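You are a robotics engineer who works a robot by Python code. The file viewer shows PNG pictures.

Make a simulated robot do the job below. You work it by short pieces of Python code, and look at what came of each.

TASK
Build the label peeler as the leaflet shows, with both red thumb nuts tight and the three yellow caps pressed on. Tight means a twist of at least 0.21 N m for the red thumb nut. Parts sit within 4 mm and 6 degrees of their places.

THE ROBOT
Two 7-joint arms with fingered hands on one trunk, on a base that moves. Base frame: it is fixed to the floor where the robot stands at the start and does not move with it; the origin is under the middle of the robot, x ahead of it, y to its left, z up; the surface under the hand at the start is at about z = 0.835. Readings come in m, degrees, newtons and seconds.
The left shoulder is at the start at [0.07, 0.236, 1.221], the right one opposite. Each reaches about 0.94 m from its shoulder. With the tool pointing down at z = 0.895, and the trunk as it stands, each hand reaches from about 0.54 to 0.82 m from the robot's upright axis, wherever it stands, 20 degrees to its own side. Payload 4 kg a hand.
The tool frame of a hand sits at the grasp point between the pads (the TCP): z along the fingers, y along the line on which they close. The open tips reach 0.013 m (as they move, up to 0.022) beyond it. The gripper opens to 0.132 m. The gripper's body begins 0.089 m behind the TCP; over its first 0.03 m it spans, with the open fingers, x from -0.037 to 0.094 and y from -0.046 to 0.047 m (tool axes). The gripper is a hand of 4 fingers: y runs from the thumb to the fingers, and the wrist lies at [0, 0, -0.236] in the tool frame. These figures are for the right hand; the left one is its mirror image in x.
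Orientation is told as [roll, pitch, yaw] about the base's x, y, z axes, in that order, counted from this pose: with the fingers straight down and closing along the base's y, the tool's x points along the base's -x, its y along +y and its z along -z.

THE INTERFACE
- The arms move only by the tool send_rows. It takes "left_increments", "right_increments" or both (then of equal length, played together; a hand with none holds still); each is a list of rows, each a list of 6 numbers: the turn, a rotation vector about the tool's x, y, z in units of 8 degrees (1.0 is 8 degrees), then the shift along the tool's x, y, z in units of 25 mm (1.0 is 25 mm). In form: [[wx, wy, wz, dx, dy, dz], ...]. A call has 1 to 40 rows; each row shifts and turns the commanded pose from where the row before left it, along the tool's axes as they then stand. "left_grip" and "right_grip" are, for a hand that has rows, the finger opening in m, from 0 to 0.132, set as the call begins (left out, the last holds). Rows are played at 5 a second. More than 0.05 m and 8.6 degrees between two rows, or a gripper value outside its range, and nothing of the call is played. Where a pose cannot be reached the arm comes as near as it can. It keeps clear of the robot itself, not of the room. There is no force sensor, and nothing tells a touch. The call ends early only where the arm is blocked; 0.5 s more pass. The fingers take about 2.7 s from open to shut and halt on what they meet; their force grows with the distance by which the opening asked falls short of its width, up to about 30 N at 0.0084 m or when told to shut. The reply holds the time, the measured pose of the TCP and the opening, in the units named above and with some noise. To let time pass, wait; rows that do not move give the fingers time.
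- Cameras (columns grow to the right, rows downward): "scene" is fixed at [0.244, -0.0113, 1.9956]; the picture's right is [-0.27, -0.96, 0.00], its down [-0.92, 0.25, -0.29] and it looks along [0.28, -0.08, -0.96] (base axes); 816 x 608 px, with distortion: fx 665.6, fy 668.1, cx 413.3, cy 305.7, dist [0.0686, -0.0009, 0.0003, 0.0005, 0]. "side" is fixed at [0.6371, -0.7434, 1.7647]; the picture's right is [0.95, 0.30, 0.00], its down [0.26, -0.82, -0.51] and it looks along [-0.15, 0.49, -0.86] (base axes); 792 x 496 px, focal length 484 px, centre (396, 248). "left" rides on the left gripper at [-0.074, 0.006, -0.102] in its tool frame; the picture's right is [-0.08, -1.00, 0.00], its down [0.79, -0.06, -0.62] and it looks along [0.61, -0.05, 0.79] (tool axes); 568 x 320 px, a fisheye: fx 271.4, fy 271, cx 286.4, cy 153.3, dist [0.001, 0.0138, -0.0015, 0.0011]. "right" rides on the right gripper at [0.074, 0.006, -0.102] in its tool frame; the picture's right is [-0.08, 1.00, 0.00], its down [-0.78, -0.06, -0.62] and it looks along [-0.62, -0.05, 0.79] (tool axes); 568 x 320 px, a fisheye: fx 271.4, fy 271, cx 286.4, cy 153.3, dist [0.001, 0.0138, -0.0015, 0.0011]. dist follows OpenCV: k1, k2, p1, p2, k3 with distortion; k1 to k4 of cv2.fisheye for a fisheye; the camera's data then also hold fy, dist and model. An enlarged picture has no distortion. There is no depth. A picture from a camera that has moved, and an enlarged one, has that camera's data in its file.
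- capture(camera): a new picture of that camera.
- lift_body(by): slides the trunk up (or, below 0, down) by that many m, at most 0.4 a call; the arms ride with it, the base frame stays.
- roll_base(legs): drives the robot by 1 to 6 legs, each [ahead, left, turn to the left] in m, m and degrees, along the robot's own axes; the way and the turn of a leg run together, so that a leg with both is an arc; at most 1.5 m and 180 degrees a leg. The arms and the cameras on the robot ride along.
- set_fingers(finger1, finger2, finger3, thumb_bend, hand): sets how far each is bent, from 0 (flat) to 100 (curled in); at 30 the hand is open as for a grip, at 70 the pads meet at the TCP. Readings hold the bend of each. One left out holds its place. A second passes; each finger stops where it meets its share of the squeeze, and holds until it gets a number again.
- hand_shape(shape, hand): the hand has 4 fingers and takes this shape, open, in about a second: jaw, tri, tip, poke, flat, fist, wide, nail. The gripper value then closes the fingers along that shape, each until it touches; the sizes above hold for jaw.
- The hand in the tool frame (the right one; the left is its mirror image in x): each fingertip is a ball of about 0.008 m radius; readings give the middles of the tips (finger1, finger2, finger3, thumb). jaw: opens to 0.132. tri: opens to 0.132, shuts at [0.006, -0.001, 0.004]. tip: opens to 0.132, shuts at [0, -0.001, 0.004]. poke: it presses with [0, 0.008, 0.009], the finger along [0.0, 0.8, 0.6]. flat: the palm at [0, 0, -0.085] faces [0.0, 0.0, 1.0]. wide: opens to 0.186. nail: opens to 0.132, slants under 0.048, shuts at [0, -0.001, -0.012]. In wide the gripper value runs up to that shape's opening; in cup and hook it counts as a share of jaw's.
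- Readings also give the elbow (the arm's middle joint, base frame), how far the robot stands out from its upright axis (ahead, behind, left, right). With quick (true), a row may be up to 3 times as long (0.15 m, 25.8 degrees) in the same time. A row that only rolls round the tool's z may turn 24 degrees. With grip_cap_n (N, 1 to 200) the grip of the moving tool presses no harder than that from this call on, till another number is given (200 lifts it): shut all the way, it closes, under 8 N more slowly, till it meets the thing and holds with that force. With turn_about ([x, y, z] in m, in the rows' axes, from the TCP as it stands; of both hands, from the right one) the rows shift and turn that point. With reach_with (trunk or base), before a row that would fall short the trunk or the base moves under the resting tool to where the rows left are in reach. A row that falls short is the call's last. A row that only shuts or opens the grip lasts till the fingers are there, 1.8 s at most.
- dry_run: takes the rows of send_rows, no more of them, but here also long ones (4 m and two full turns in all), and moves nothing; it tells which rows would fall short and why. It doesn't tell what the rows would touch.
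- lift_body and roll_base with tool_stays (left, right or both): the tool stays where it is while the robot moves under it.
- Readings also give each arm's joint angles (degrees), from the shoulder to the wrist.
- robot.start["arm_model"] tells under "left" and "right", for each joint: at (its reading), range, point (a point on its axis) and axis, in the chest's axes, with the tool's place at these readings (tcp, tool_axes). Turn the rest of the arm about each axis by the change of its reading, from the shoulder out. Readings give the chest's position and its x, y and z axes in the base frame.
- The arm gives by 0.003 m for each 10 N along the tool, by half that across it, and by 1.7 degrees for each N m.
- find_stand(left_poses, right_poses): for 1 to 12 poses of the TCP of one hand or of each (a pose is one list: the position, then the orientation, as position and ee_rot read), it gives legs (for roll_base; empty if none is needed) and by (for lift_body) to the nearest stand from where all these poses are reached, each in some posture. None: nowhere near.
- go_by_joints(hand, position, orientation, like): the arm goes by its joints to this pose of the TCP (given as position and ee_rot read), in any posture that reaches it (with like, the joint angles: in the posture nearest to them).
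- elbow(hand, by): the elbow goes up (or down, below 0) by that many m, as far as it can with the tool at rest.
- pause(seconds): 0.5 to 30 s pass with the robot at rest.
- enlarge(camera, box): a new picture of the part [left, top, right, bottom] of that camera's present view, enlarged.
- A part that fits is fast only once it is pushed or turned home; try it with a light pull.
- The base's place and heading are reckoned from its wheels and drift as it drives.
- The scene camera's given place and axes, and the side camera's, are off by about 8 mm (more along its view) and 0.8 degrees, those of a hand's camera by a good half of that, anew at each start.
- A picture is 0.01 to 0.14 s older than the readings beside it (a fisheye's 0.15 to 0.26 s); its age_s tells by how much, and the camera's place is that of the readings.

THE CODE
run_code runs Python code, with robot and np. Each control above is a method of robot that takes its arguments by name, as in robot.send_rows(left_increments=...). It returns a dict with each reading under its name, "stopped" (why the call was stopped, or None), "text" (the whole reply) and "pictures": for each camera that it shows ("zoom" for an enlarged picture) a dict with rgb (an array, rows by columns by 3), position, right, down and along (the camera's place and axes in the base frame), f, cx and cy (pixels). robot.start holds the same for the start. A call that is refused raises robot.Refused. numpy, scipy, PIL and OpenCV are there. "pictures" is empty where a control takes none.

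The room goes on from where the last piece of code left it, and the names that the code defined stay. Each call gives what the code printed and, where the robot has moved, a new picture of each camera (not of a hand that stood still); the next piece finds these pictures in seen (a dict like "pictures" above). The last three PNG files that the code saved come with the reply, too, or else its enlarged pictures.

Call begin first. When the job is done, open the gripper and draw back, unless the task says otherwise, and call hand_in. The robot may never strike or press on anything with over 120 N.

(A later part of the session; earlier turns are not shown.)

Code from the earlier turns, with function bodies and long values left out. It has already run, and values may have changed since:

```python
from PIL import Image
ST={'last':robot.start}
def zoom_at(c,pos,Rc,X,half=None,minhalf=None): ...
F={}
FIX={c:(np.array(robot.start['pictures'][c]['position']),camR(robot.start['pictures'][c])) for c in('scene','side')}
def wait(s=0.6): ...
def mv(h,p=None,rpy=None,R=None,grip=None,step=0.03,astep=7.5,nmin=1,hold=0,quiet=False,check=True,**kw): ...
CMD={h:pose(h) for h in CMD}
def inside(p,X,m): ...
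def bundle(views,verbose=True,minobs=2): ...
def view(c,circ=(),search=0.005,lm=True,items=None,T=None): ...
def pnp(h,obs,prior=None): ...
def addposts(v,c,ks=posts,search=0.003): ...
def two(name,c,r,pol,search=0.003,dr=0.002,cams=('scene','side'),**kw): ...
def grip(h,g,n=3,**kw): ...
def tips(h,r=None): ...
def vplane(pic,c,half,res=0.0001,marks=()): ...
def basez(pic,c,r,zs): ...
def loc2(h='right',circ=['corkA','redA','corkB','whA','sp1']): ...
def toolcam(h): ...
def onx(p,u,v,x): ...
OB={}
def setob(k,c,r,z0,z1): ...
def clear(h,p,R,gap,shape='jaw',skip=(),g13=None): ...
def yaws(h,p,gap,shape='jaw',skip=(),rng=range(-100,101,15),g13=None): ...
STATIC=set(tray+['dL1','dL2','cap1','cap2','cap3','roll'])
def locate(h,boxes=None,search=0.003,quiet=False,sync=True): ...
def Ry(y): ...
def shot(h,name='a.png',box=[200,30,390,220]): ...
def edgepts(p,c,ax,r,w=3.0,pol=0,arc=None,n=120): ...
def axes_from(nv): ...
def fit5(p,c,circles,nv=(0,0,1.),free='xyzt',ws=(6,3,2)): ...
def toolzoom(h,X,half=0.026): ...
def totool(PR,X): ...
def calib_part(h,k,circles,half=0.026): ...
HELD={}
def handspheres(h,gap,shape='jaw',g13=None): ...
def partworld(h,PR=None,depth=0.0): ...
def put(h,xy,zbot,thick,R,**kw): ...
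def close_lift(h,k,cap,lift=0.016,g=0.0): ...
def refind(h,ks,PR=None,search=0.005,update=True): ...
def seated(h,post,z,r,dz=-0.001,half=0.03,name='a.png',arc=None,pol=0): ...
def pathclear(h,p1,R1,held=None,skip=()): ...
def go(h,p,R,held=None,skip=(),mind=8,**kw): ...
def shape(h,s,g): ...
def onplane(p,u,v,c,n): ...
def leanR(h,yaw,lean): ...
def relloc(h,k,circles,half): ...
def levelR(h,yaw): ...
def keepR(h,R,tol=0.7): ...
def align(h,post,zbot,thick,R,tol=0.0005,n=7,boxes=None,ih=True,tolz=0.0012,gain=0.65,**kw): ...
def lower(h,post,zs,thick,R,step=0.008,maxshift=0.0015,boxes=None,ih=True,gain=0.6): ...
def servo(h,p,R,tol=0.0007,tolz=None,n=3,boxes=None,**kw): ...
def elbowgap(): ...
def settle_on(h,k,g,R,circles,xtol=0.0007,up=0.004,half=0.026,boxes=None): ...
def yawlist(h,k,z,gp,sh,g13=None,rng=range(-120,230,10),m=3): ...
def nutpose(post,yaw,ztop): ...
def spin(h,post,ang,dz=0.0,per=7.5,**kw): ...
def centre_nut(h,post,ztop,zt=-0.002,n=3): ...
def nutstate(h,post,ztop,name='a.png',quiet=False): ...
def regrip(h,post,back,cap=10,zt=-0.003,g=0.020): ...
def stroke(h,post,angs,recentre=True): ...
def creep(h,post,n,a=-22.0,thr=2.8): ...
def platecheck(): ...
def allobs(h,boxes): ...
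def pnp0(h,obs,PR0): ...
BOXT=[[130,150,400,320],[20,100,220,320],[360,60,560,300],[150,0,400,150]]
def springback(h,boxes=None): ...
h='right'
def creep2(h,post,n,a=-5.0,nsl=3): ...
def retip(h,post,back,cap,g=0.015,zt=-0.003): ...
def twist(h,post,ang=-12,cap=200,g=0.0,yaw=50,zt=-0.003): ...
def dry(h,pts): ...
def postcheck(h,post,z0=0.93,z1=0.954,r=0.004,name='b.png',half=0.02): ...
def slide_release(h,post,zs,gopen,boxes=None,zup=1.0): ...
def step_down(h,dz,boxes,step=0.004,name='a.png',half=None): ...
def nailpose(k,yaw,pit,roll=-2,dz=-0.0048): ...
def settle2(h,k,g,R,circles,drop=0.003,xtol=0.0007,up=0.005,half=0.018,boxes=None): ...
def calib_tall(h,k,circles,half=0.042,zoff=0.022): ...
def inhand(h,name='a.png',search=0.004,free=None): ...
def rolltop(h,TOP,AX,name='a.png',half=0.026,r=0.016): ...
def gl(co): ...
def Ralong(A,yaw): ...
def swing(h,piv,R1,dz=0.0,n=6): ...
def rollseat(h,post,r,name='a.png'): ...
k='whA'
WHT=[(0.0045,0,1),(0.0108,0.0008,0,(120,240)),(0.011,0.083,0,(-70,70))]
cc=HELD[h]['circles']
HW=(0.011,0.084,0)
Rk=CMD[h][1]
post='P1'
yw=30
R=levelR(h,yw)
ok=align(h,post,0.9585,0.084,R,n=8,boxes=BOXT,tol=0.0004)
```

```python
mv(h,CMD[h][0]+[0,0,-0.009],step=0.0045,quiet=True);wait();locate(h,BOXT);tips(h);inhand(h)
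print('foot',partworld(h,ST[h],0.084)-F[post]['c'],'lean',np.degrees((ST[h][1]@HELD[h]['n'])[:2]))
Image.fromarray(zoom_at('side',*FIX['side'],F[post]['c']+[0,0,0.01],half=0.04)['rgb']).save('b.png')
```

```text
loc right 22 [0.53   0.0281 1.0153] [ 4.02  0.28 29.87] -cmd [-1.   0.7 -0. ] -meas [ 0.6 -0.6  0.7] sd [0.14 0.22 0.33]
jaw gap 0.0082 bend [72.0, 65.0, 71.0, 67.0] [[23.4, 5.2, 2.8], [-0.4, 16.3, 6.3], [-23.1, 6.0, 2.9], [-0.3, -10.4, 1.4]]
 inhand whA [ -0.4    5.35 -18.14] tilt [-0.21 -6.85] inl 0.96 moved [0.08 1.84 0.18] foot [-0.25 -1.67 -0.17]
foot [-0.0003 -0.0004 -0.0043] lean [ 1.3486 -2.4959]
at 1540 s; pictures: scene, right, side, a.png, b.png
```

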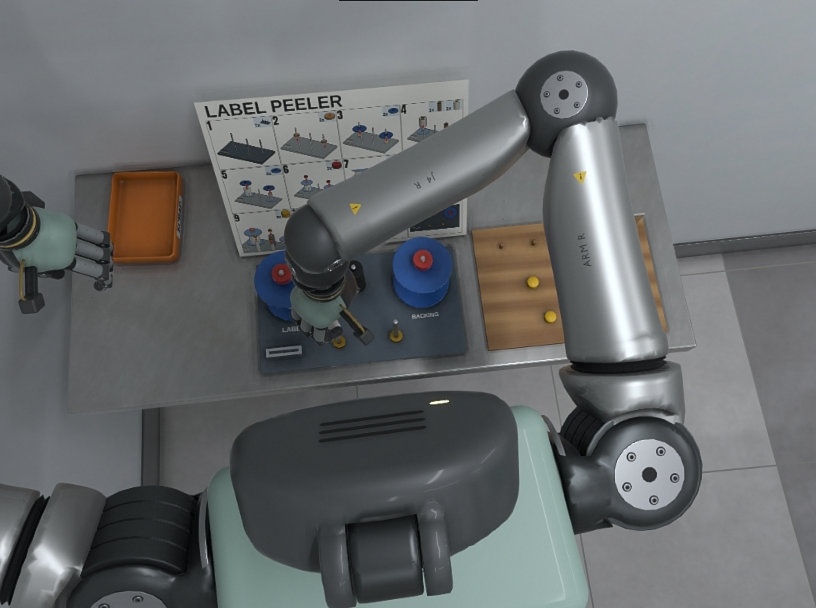

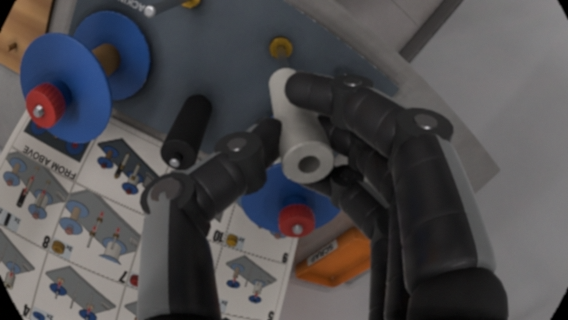

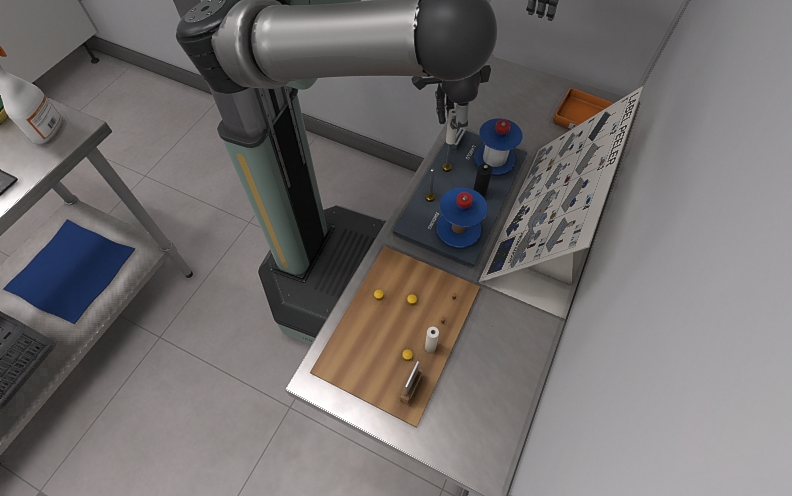

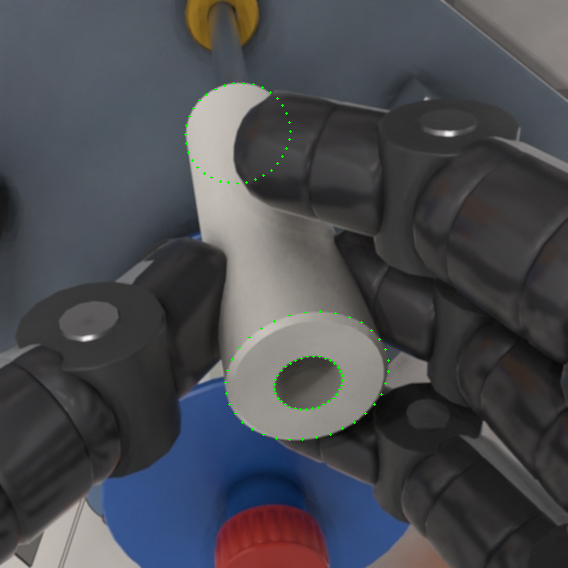

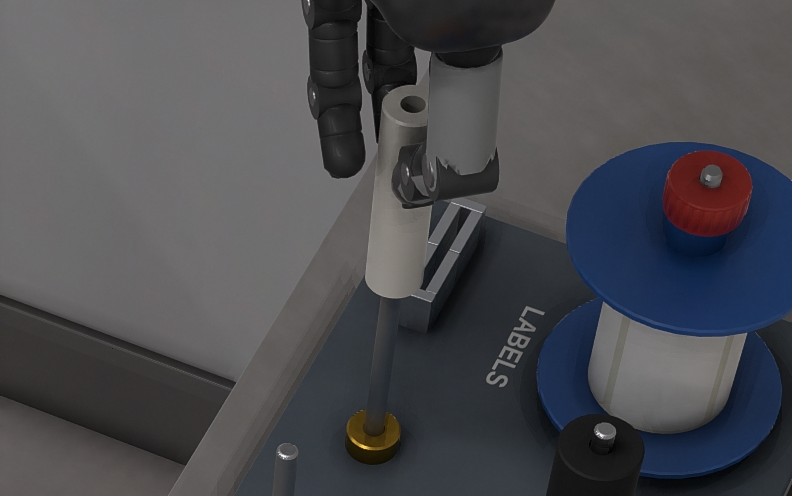

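```python
def ride(h,post,zs,yw,boxes,r=0.011):
    for zb in zs:
        R=levelR(h,yw);Rt=keepR(h,R,0.6);tg=put(h,F[post]['c'][:2],zb,0.084,Rt)
        assert pathclear(h,tg,Rt,None,[post,'sp'+post])[0]>4
        mv(h,tg,R=Rt,step=0.006,quiet=True);wait();locate(h,boxes,quiet=True);f_=inhand(h)
        print(zb,'foot',((partworld(h,ST[h],0.084)-[*F[post]['c'][:2],zb])*1000).round(1),'lean',np.degrees((ST[h][1]@HELD[h]['n'])[:2]).round(1),'gap',ST['last'][h+'_finger_gap'])
        if f_['inl']<0.55: print('LOST');return False
    return True
R=levelR(h,yw);swing(h,F[post]['c']+[0,0,-0.002],R,-0.003,n=3);wait();locate(h,BOXT);inhand(h)
print(ride(h,post,[0.935,0.915,0.89,0.868],yw,BOXT))
```

```text
loc right 22 [0.5317 0.025  1.0132] [ 6.74 -0.15 29.88] -cmd [ 0.2 -0.4  1. ] -meas [-0.4  0.7 -0.1] sd [0.13 0.22 0.31]
 inhand whA [ -0.59   1.92 -17.45] tilt [ 0.15 -4.03] inl 0.98 moved [-0.19 -3.42  0.69] foot [0.34 0.64 1.08]
 inhand whA [ -0.83   1.55 -16.78] tilt [ 0.73 -4.26] inl 0.97 moved [-0.24 -0.37  0.67] foot [ 0.6  -0.7   0.64]
0.935 foot [-0.7  0.3 -1.4] lean [-0.5 -0.3] gap 0.0063
 inhand whA [ -1.04   0.95 -15.11] tilt [ 0.59 -2.95] inl 0.91 moved [-0.21 -0.6   1.67] foot [-0.43  1.29  1.79]
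0.915 foot [-0.4  0.6 -1.6] lean [-0.5  1.1] gap 0.0064
 inhand whA [ -1.12   1.51 -15.17] tilt [ 1.61 -4.05] inl 0.86 moved [-0.08  0.56 -0.05] foot [ 1.41 -1.02 -0.18]
0.89 foot [-0.3 -0.2  1.7] lean [-0.6 -1. ] gap 0.0068
 inhand whA [ -0.7    0.73 -12.83] tilt [ 1.94 -3.41] inl 0.60 moved [ 0.42 -0.78  2.33] foot [0.89 0.14 2.38]
0.868 foot [-1.9 -0.1 -2.8] lean [-0.6  0.1] gap 0.0067
True
at 1549 s; pictures: scene, right, side, a.png
```

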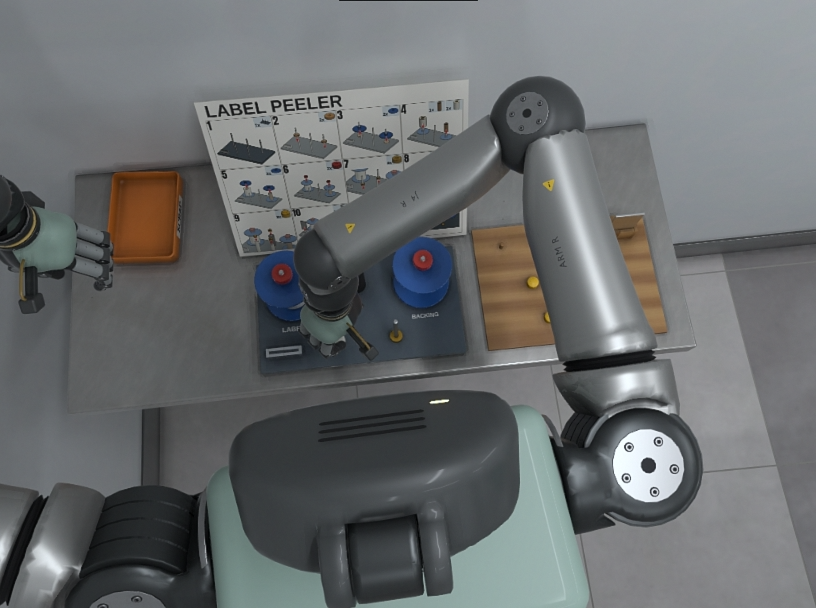

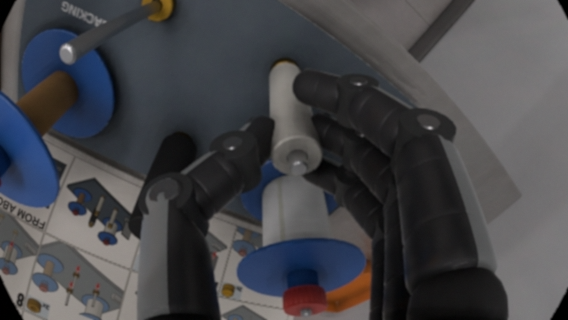

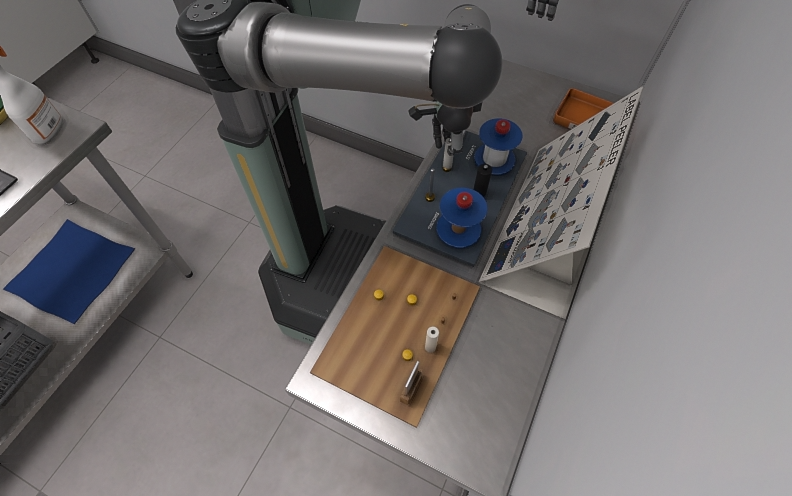

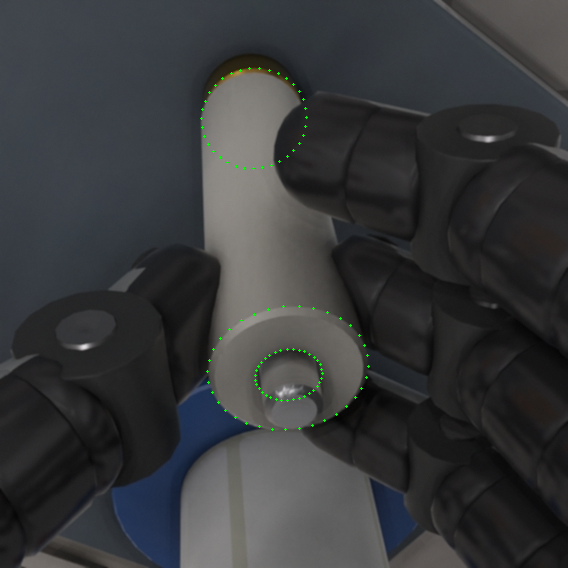

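```python
grip(h,0.036,1);wait(1.2)
go(h,CMD[h][0]+[0,0,0.075],CMD[h][1],skip=[post,'sp'+post],step=0.012);locate(h,BOXT);rollseat(h,post,0.0109,'b.png')
setob('whA',F[post]['c'],0.011,0.85,0.946)
k='whB';R=Ry(60);g=np.array([*F[k]['c'][:2],0.907])+R@[0,-0.0003,0]
go(h,np.array([0.54,0.02,1.03]),Ry(30))
go(h,np.array([0.59,-0.30,1.02]),R)
go(h,g+[0,0,0.07],R);locate(h)
servo(h,g+[0,0,0.038],R,step=0.012,n=2,tol=0.001,tolz=0.002)
servo(h,g+[0,0,0.008],R,step=0.008,n=2,tol=0.0008,tolz=0.002)
servo(h,g,R,step=0.008,n=6,tol=0.0005,tolz=0.0015)
calib_tall(h,k,WHT,half=0.04);HELD[h]['tall']=True
```

```text
go right [0.5299, 0.0286, 1.0105] [3.8, -1.4, 29.9] gap 0.0363 q [108, 6, -107, 118, -64, 8, 79] elb [0.5518, -0.2599, 1.4212] clear (np.float64(45.0), 'dL2')
 loc right 24 [0.5298 0.0283 1.0105] [ 3.74 -1.44 29.91] -cmd [-0.1 -0.3 -0. ] -meas [-0.1 -0.3 -0. ] sd [0.09 0.16 0.22]
P1 roller top z on the axis 0.9448 side [-0.5   0.75] inl 0.93
go right [0.5405, 0.0197, 1.0297] [0.2, 0.0, 30.1] gap 0.0364 q [111, 4, -106, 116, -68, 12, 78] elb [0.5476, -0.2529, 1.4395] clear (np.float64(44.6), 'P1')
go right [0.5906, -0.3, 1.0207] [-0.2, -0.2, 59.7] gap 0.0364 q [122, 52, -128, 123, -69, 9, 3] elb [0.4116, -0.5082, 1.4277] clear (np.float64(33.9), 'PR')
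go right [0.6107, -0.4218, 0.9784] [0.1, -0.2, 60.3] gap 0.0364 q [118, 63, -133, 108, -70, 7, -22] elb [0.3696, -0.5412, 1.3833] clear (np.float64(39.4), 'whB')
 loc right 1 [ 0.611  -0.4228  0.9782] [ 0.09 -0.19 60.3 ] -cmd [ 0.3 -1.  -0.2] -meas [ 0.3 -1.  -0.2] sd [0.19 0.31 0.69]
 loc right 1 [ 0.6087 -0.4192  0.9469] [ 0.1 -0.2 60.3] -cmd [-1.5  0.8  1.9] -meas [-0.  -1.  -0.4] sd [0.23 0.35 0.69]
 loc right 1 [ 0.6098 -0.4194  0.9451] [ 0.1 -0.2 60.3] -cmd [ 0.2  0.4 -0.6] -meas [ 0.3 -2.2 -0.4] sd [0.24 0.38 0.74]
 loc right 1 [ 0.6102 -0.4203  0.9146] [ 0.  -0.2 60.3] -cmd [ 0.1 -0.3 -0.4] -meas [ 1.1 -1.5 -0.3] sd [0.29 0.48 0.69]
 loc right 1 [ 0.6106 -0.4194  0.9051] [ 0.1 -0.2 60.3] -cmd [ 0.5  0.6 -1.9] -meas [-0.6 -0.4 -0.6] sd [0.3  0.49 0.63]
 loc right 1 [ 0.6101 -0.4212  0.9073] [ 0.11 -0.2  60.3 ] -cmd [-0.2 -1.4  1. ] -meas [ 0.7 -2.1 -0.5] sd [0.34 0.57 0.74]
 loc right 1 [ 0.6101 -0.4188  0.906 ] [ 0.1 -0.2 60.3] -cmd [-0.   1.6 -1.1] -meas [ 0.1 -0.5 -0.3] sd [0.26 0.42 0.56]
 loc right 1 [ 0.6101 -0.4188  0.906 ] [ 0.1 -0.2 60.3] -cmd [-0.   0.8 -0.7] -meas [ 0.1 -0.5 -0.3] sd [0.27 0.43 0.57]
 loc right 1 [ 0.6093 -0.4206  0.9085] [ 0.1 -0.2 60.3] -cmd [-0.8 -1.1  1.8] -meas [ 0.2 -0.8 -0.4] sd [0.29 0.47 0.63]
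 loc right 1 [ 0.6107 -0.4202  0.9078] [ 0.1 -0.2 60.3] -cmd [0.9 0.  0.3] -meas [-0.8 -0.3 -0.6] sd [0.28 0.46 0.62]
before [  0.03   0.96 -18.91] [ 4.5433 10.9561 11.0527] 0.8444444444444444
at 1572 s; pictures: scene, right, side, b.png, c.png
```

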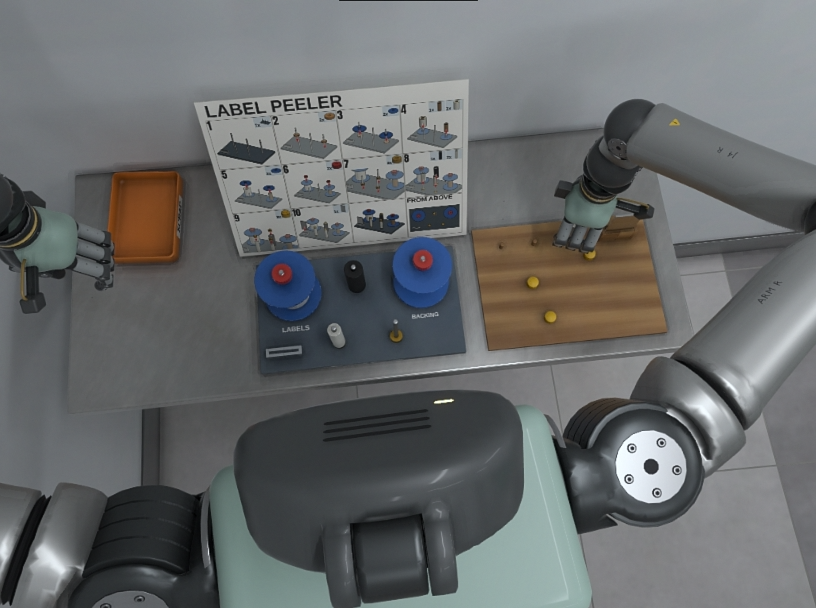

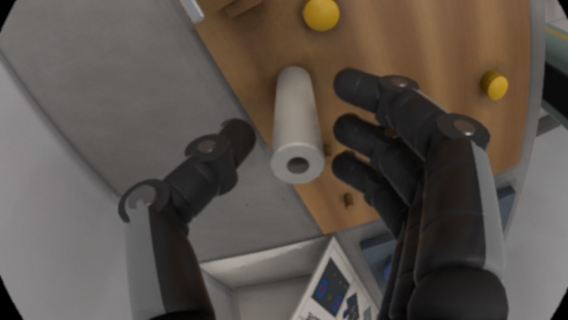

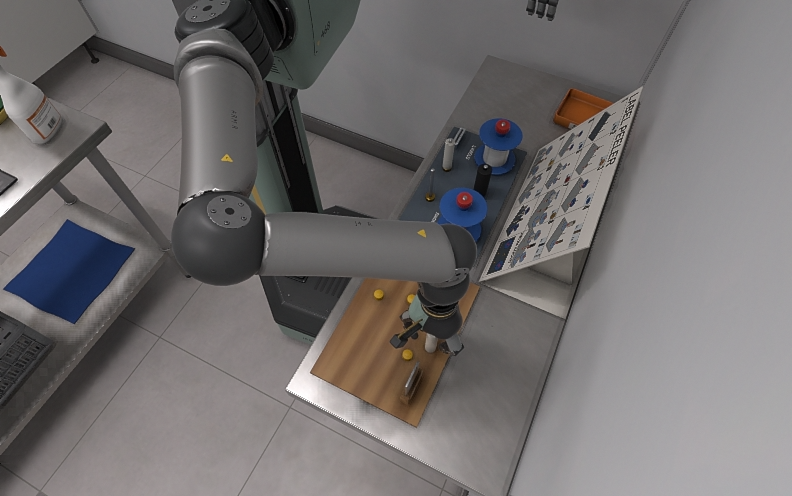

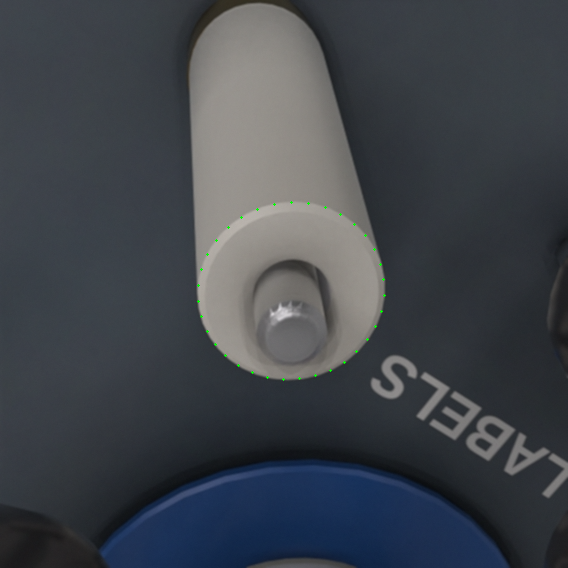

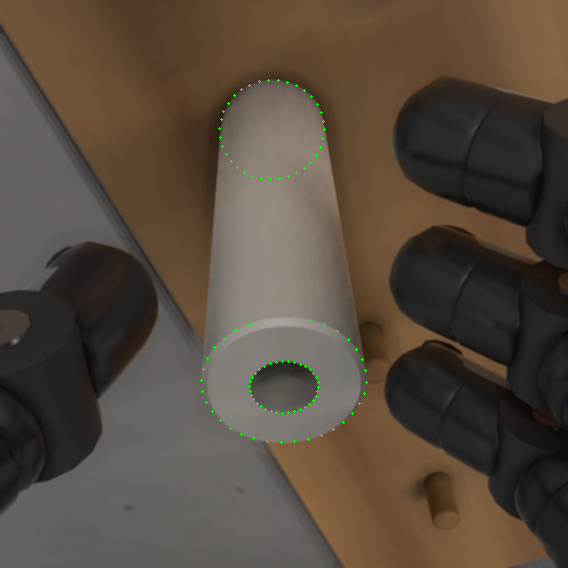

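```python
cc=HELD[h]['circles'];cc[2]=(0.0111,0.083,0,(-85,30))
STATIC.discard(k);grip(h,0.006,1,grip_cap_n=12);wait(1.5);tips(h);inhand(h)
mv(h,CMD[h][0]+[0,0,0.03],step=0.006,quiet=True);wait(1);tips(h);inhand(h,'b.png');wait(1.5);inhand(h);tips(h)
```

```text
jaw gap 0.0133 bend [70.0, 63.0, 70.0, 66.0] [[22.2, 8.9, 3.6], [0.2, 18.9, 5.9], [-23.5, 10.1, 3.6], [0.1, -14.1, 3.0]]
 inhand whB [  0.22   4.43 -19.47] tilt [-0.07 -2.84] inl 0.93 moved [ 0.19  3.48 -0.56] foot [-0.2  -0.5  -0.66]
jaw gap 0.0109 bend [71.0, 63.0, 71.0, 67.0] [[23.1, 7.5, 2.9], [0.2, 18.9, 5.9], [-23.5, 8.2, 3.0], [-0.1, -14.0, 4.5]]
 inhand whB [  0.23   4.2  -19.28] tilt [-0.06 -3.12] inl 0.84 moved [ 0.   -0.23  0.19] foot [ 0.01 -0.63  0.17]
 inhand whB [  0.23   3.58 -18.82] tilt [-0.04 -1.87] inl 0.83 moved [ 0.   -0.62  0.46] foot [0.03 1.18 0.54]
jaw gap 0.0104 bend [71.0, 63.0, 71.0, 67.0] [[22.7, 7.1, 3.4], [0.2, 18.9, 5.9], [-22.9, 6.8, 2.9], [0.1, -13.8, 2.8]]
at 1579 s; pictures: scene, right, side, b.png, a.png
```

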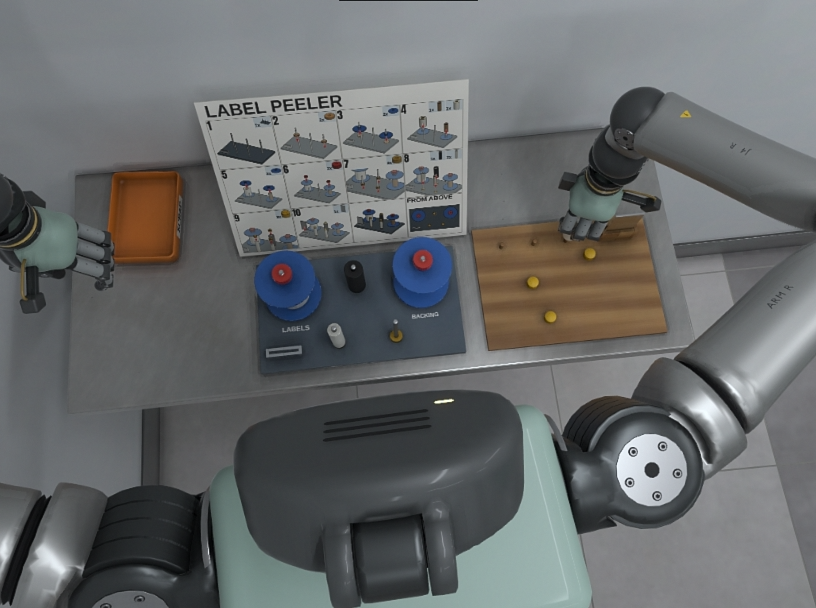

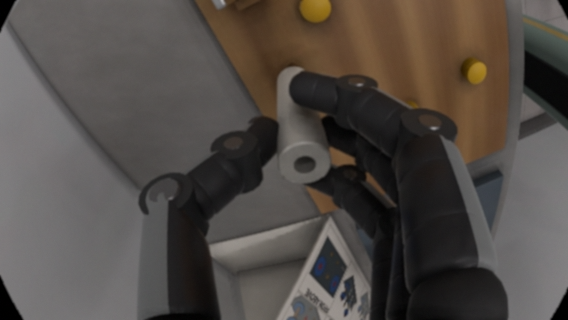

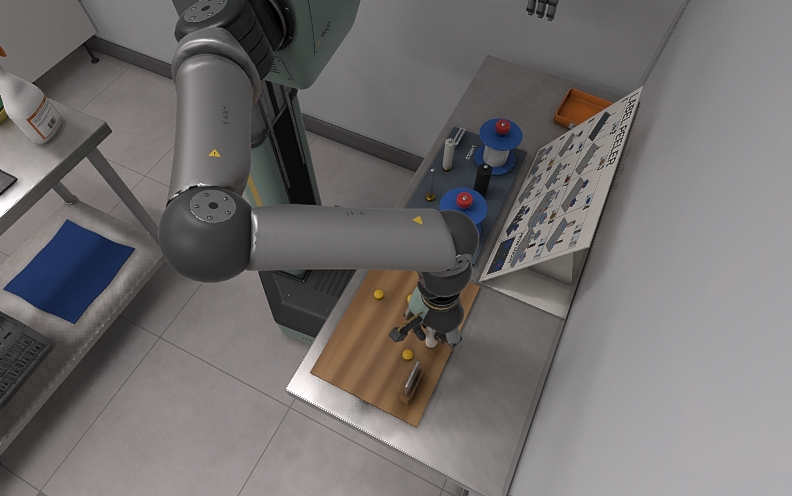

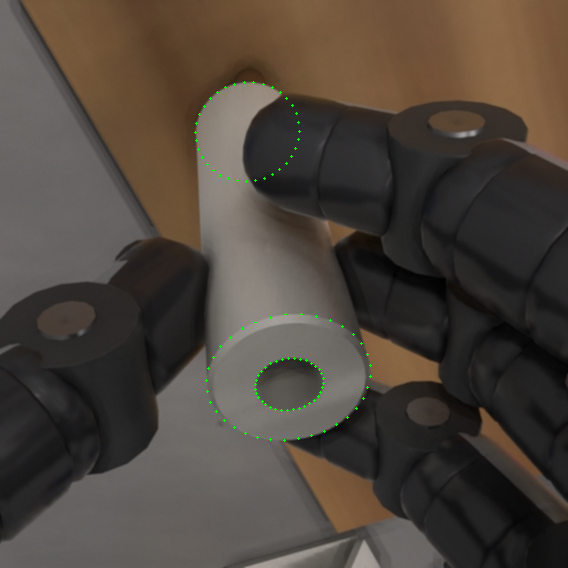

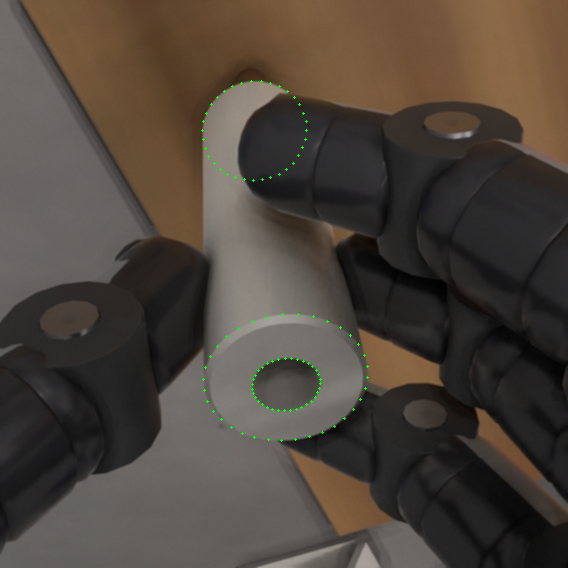

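```python
del OB[k];Rk=CMD[h][1]
go(h,CMD[h][0]+[0,0,0.05],Rk,held=HW,step=0.015)
post='P2';yw=-10;R=levelR(h,yw)
go(h,np.array([0.59,-0.29,1.07]),Ry(30),held=HW,step=0.015)
go(h,put(h,F[post]['c'][:2],1.003,0.084,R),R,held=HW,step=0.02);inhand(h);R=levelR(h,yw)
go(h,put(h,F[post]['c'][:2],0.978,0.084,R),R,held=HW,step=0.012,skip=[post])
align(h,post,0.968,0.084,R,n=1,boxes=BOXT)
R=levelR(h,yw)
ok=align(h,post,0.9585,0.084,R,n=8,boxes=BOXT,tol=0.0004);print(ok);tips(h);inhand(h)
Image.fromarray(zoom_at('side',*FIX['side'],F[post]['c']+[0,0,0.01],half=0.04)['rgb']).save('b.png')
```

```text
go right [0.6117, -0.4211, 0.9867] [0.0, 0.4, 60.3] gap 0.0096 q [110, 65, -120, 108, -77, 4, -23] elb [0.3676, -0.5482, 1.3699] clear (np.float64(31.3), 'held-cap3')
go right [0.5895, -0.2901, 1.0729] [0.2, -0.3, 30.0] gap 0.0092 q [125, 52, -122, 124, -76, 16, 34] elb [0.4032, -0.5064, 1.4438] clear (np.float64(52.0), 'held-peel0')
go right [0.5131, -0.0706, 1.0667] [1.7, 0.2, -9.9] gap 0.0092 q [117, 22, -105, 134, -68, 14, 118] elb [0.5129, -0.3551, 1.4652] clear (np.float64(43.0), 'held-nutR')
 inhand whB [ -1.2    2.82 -17.2 ] tilt [-2.13  3.01] inl 0.36 moved [-1.43 -0.77  1.63] foot [-4.46  6.3   1.5 ]
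go right [0.5129, -0.0722, 1.0438] [-3.0, 1.9, -10.0] gap 0.0092 q [115, 17, -107, 130, -69, 15, 117] elb [0.5275, -0.3284, 1.4589] clear (np.float64(58.6), 'held-dR2')
 loc right 16 [ 0.5113 -0.0754  1.0351] [ -3.03   1.83 -10.03] -cmd [-0.7 -2.1  0.1] -meas [-0.1 -1.   0.6] sd [0.16 0.2  0.23]
 inhand whB [ -3.22   2.61 -14.92] tilt [-1.28  3.15] inl 0.48 moved [-2.02 -0.21  2.27] foot [-0.78  0.    2.3 ]
  err [-0.01 -2.42 -2.19] lean [-0.52  0.22]
 loc right 15 [ 0.512  -0.0732  1.0281] [ -3.04   1.84 -10.04] -cmd [ 0.7 -0.2  0.3] -meas [ 0.7 -0.6  0.2] sd [0.16 0.2  0.22]
 inhand whB [  0.04   2.79 -18.6 ] tilt [-0.09 -0.9 ] inl 0.99 moved [ 3.26  0.19 -3.67] foot [ 4.98 -5.69 -3.54]
  err [-5.05 -4.81  4.26] lean [-2.41 -3.58]
  err [-0.71  0.02  1.43] lean [-2.37 -3.53]
  err [ 0.09 -0.03 -0.1 ] lean [-2.36 -3.53]
True
jaw gap 0.0092 bend [71.0, 64.0, 71.0, 68.0] [[22.6, 6.0, 3.6], [-0.5, 18.0, 6.3], [-22.9, 5.7, 2.7], [0.0, -13.4, 3.9]]
 inhand whB [  0.06   2.8  -18.62] tilt [-0.08 -0.89] inl 0.96 moved [ 0.03  0.   -0.02] foot [ 0.03  0.02 -0.02]
at 1595 s; pictures: scene, right, side, a.png, b.png
```

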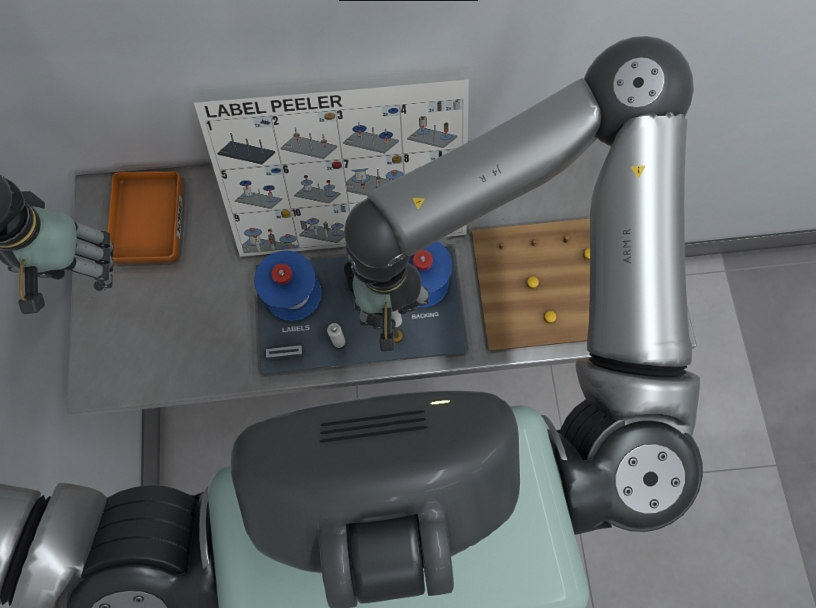

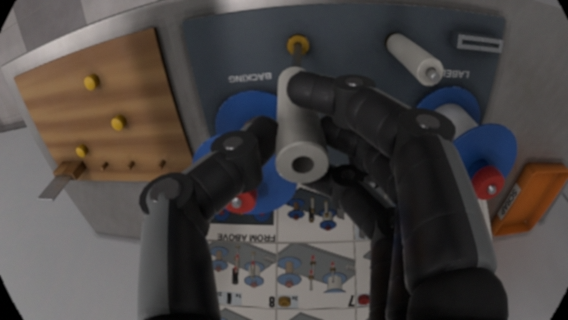

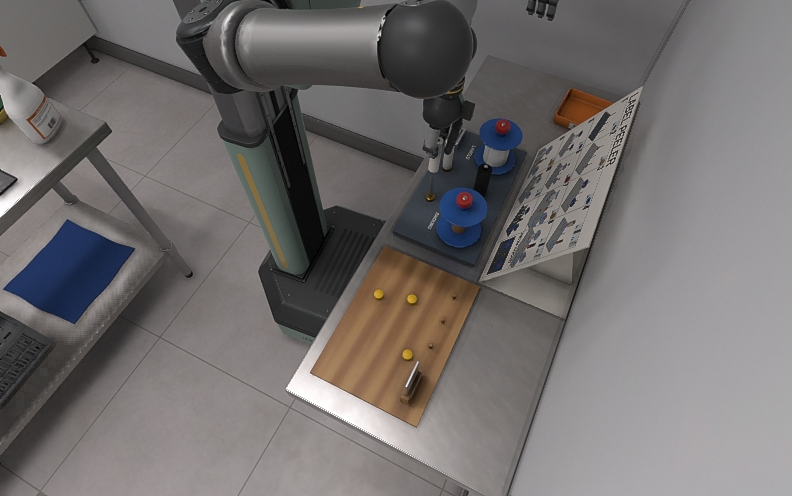

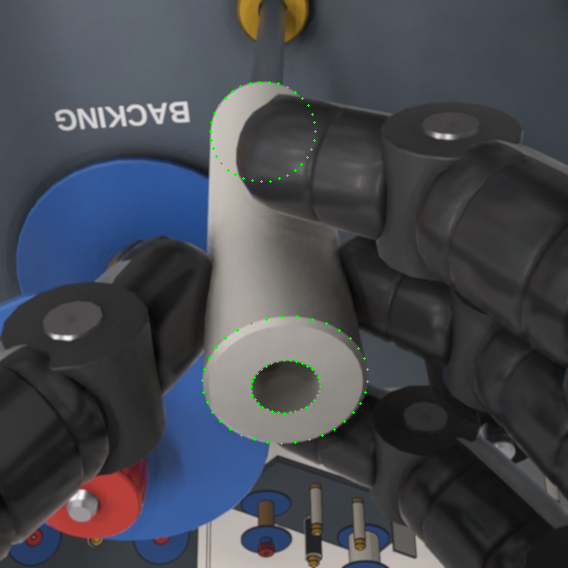

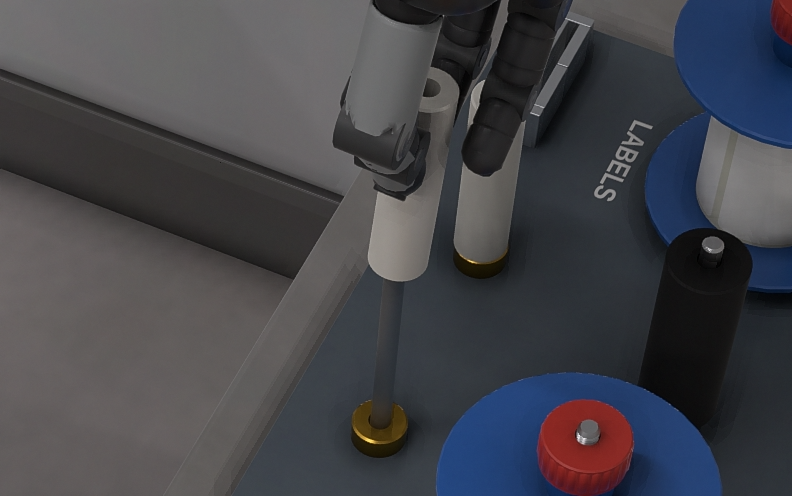

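```python
R=levelR(h,yw)
swing(h,partworld(h,ST[h],0.084),R,0.004,n=3);wait();locate(h,BOXT);f=inhand(h);assert f['inl']>0.8
R=levelR(h,yw)
ok=align(h,post,0.9585,0.084,R,n=8,boxes=BOXT,tol=0.0004);print(ok);f=inhand(h)
if ok and f['inl']>0.8:
    mv(h,CMD[h][0]+[0,0,-0.009],step=0.0045,quiet=True);wait();locate(h,BOXT);tips(h);inhand(h)
    print('foot',partworld(h,ST[h],0.084)-F[post]['c'],'lean',np.degrees((ST[h][1]@HELD[h]['n'])[:2]))
Image.fromarray(zoom_at('side',*FIX['side'],F[post]['c']+[0,0,0.01],half=0.04)['rgb']).save('b.png')
```

```text
loc right 15 [ 0.5137 -0.0726  1.0271] [ 0.72  0.36 -9.97] -cmd [-0.7 -0.1 -0.6] -meas [ 1.  -0.3  0.3] sd [0.15 0.19 0.22]
 inhand whB [  0.08   2.8  -18.66] tilt [-0.03 -0.91] inl 0.97 moved [ 0.01  0.   -0.04] foot [ 0.09 -0.03 -0.04]
 loc right 14 [ 0.5151 -0.0728  1.0233] [ 0.7   0.4  -9.96] -cmd [ 0.3 -0.5 -0.5] -meas [ 0.4 -0.2  0. ] sd [0.15 0.19 0.21]
 inhand whB [  0.05   2.8  -18.63] tilt [-0.02 -0.92] inl 0.96 moved [-0.02  0.    0.03] foot [-0.01 -0.    0.03]
  err [ 0.27 -0.52 -0.5 ] lean [-0.41 -0.15]
  err [ 0.48 -0.13  0.03] lean [-0.41 -0.15]
  err [ 0.43 -0.13  0.05] lean [-0.41 -0.15]
  err [-0.76 -0.64  0.35] lean [-0.4  -0.14]
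  err [-0.53  0.59 -0.33] lean [-0.42 -0.15]
  err [ 0.25 -0.39 -0.01] lean [-0.42 -0.14]
  err [ 0.19 -0.38 -0.03] lean [-0.42 -0.15]
  err [-0.04  1.07  0.29] lean [-0.4  -0.15]
False
 inhand whB [  0.04   2.8  -18.62] tilt [-0.01 -0.92] inl 0.96 moved [-0.01 -0.    0.01] foot [-0.   -0.    0.01]
at 1604 s; pictures: scene, right, side, a.png, b.png
```

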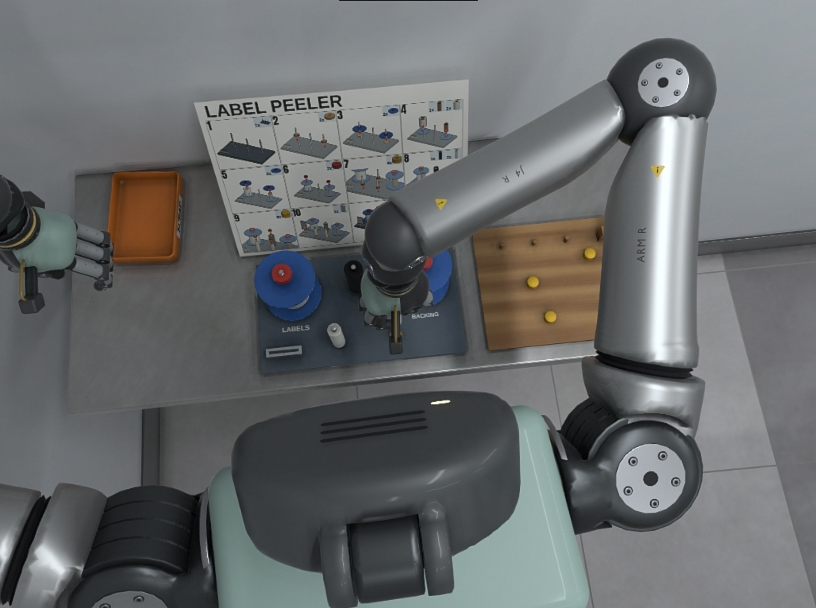

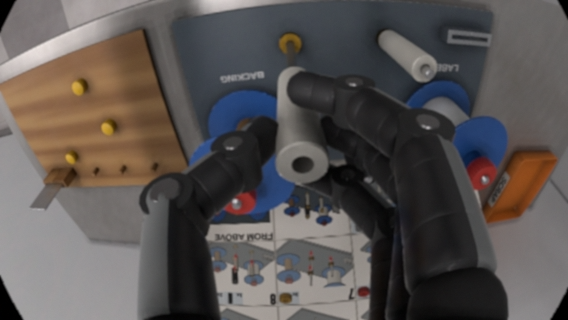

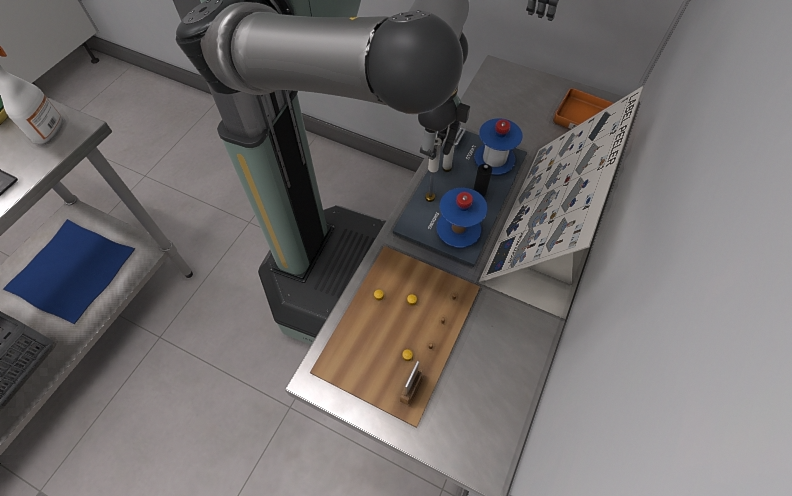

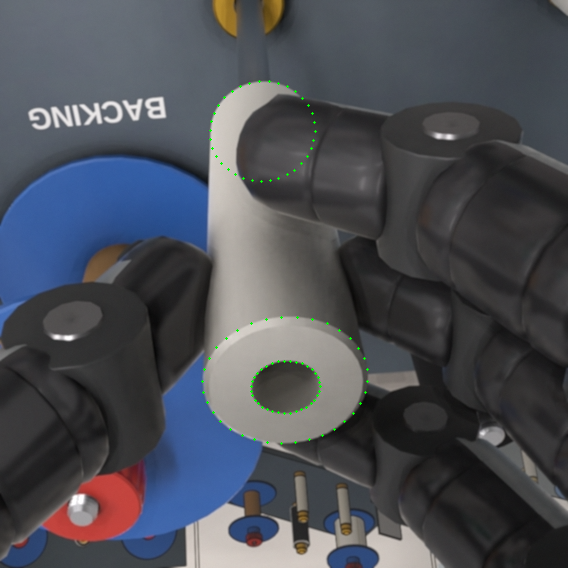

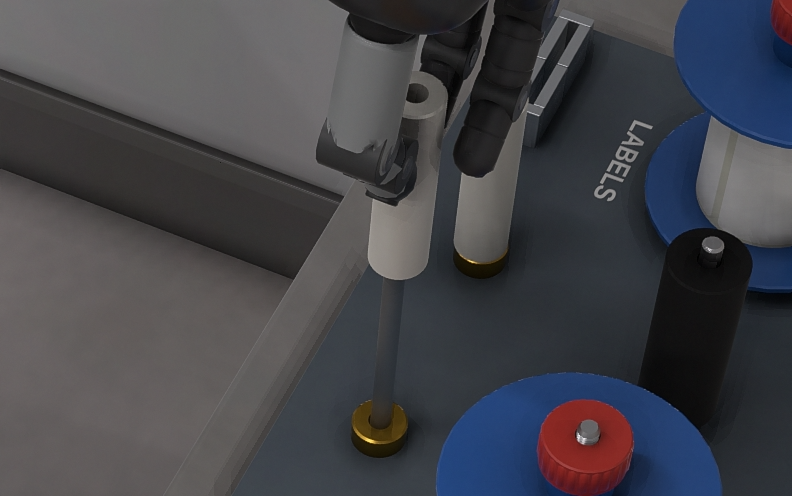

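```python
ok=align(h,post,0.9585,0.084,R,n=8,boxes=BOXT,tol=0.00055,ih=False);print(ok)
if ok:
    mv(h,CMD[h][0]+[0,0,-0.009],step=0.0045,quiet=True);wait();locate(h,BOXT);tips(h);inhand(h)
    print('foot',partworld(h,ST[h],0.084)-F[post]['c'],'lean',np.degrees((ST[h][1]@HELD[h]['n'])[:2]))
```

```text
loc right 14 [ 0.5145 -0.072   1.0233] [ 0.72  0.38 -9.96] -cmd [-0.4 -0.1 -0.6] -meas [-0.1  0.5  1. ] sd [0.15 0.19 0.22]
  err [-0.36  0.3  -0.53] lean [-0.4  -0.13]
True
 loc right 14 [ 0.5138 -0.0732  1.0151] [ 0.72  0.38 -9.96] -cmd [-0.7 -1.2  0.8] -meas [ 0.6 -1.   0.4] sd [0.14 0.19 0.21]
jaw gap 0.0091 bend [71.0, 64.0, 71.0, 68.0] [[22.6, 6.0, 3.6], [-0.5, 18.0, 6.3], [-22.9, 5.7, 2.7], [0.0, -13.4, 3.9]]
 inhand whB [  0.23   2.57 -18.6 ] tilt [-0.5  -0.36] inl 0.96 moved [ 0.19 -0.24  0.02] foot [-0.52  0.57  0.02]
foot [-0.0004 -0.0004 -0.0042] lean [0.1804 0.3346]
at 1607 s; pictures: scene, right, side, a.png
```

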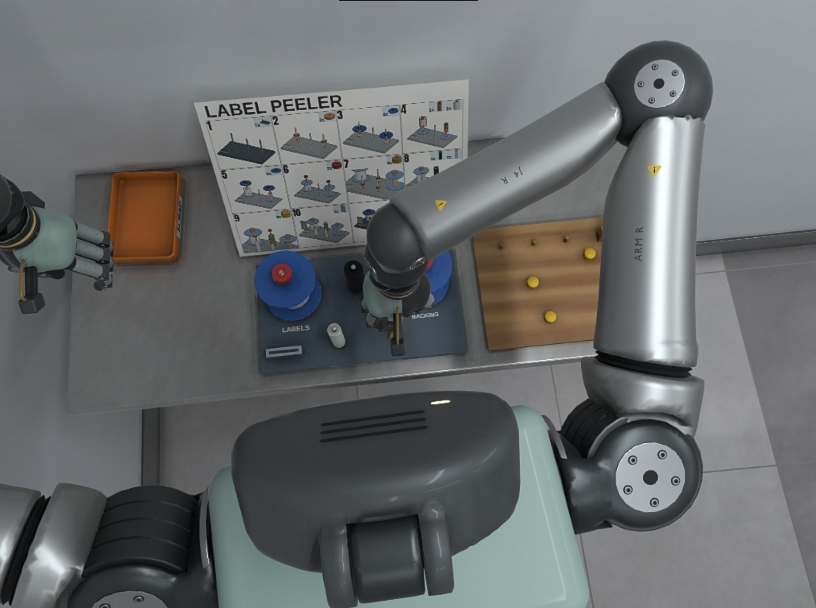

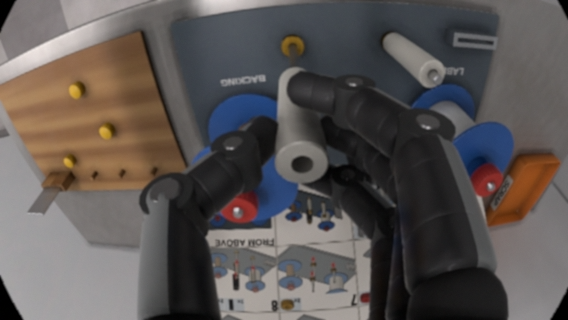

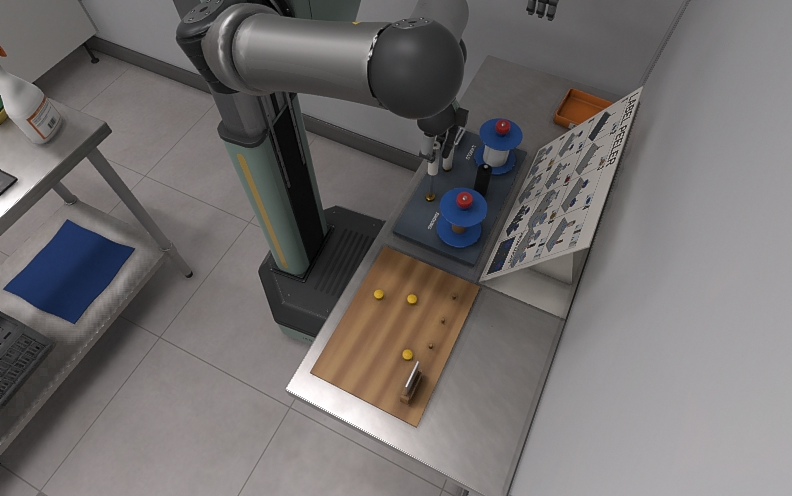

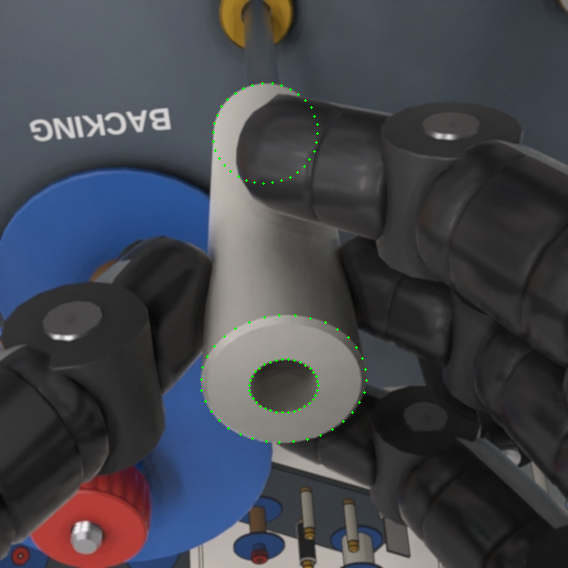

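```python
print(ride(h,post,[0.940,0.92,0.895,0.870],yw,BOXT))
```

```text
inhand whB [ -0.3    2.7  -18.58] tilt [ 0.83 -0.74] inl 0.96 moved [-0.53  0.14  0.02] foot [ 1.4  -0.42  0.01]
0.94 foot [-0.6 -0.4 -0.9] lean [-1.2  0.2] gap 0.0091
 inhand whB [ -0.66   3.08 -18.61] tilt [ 1.87 -1.94] inl 0.97 moved [-0.36  0.38 -0.02] foot [ 1.14 -1.35 -0.1 ]
0.92 foot [-1.   0.1  1. ] lean [-1.4 -0.9] gap 0.0091
 inhand whB [ -0.62   2.74 -18.63] tilt [ 1.81 -1.06] inl 0.98 moved [ 0.04 -0.34 -0.02] foot [-0.05  0.94  0.01]
0.895 foot [-0.1  0.4 -0.4] lean [0.7 0.9] gap 0.0091
 inhand whB [ -0.03   1.96 -18.99] tilt [ 1.61 -0.78] inl 0.81 moved [ 0.59 -0.78 -0.36] foot [ 0.31 -0.38 -0.34]
0.87 foot [-0.5  1.  -1.1] lean [-0.   0.1] gap 0.009
True
at 1614 s; pictures: scene, right, side, a.png
```

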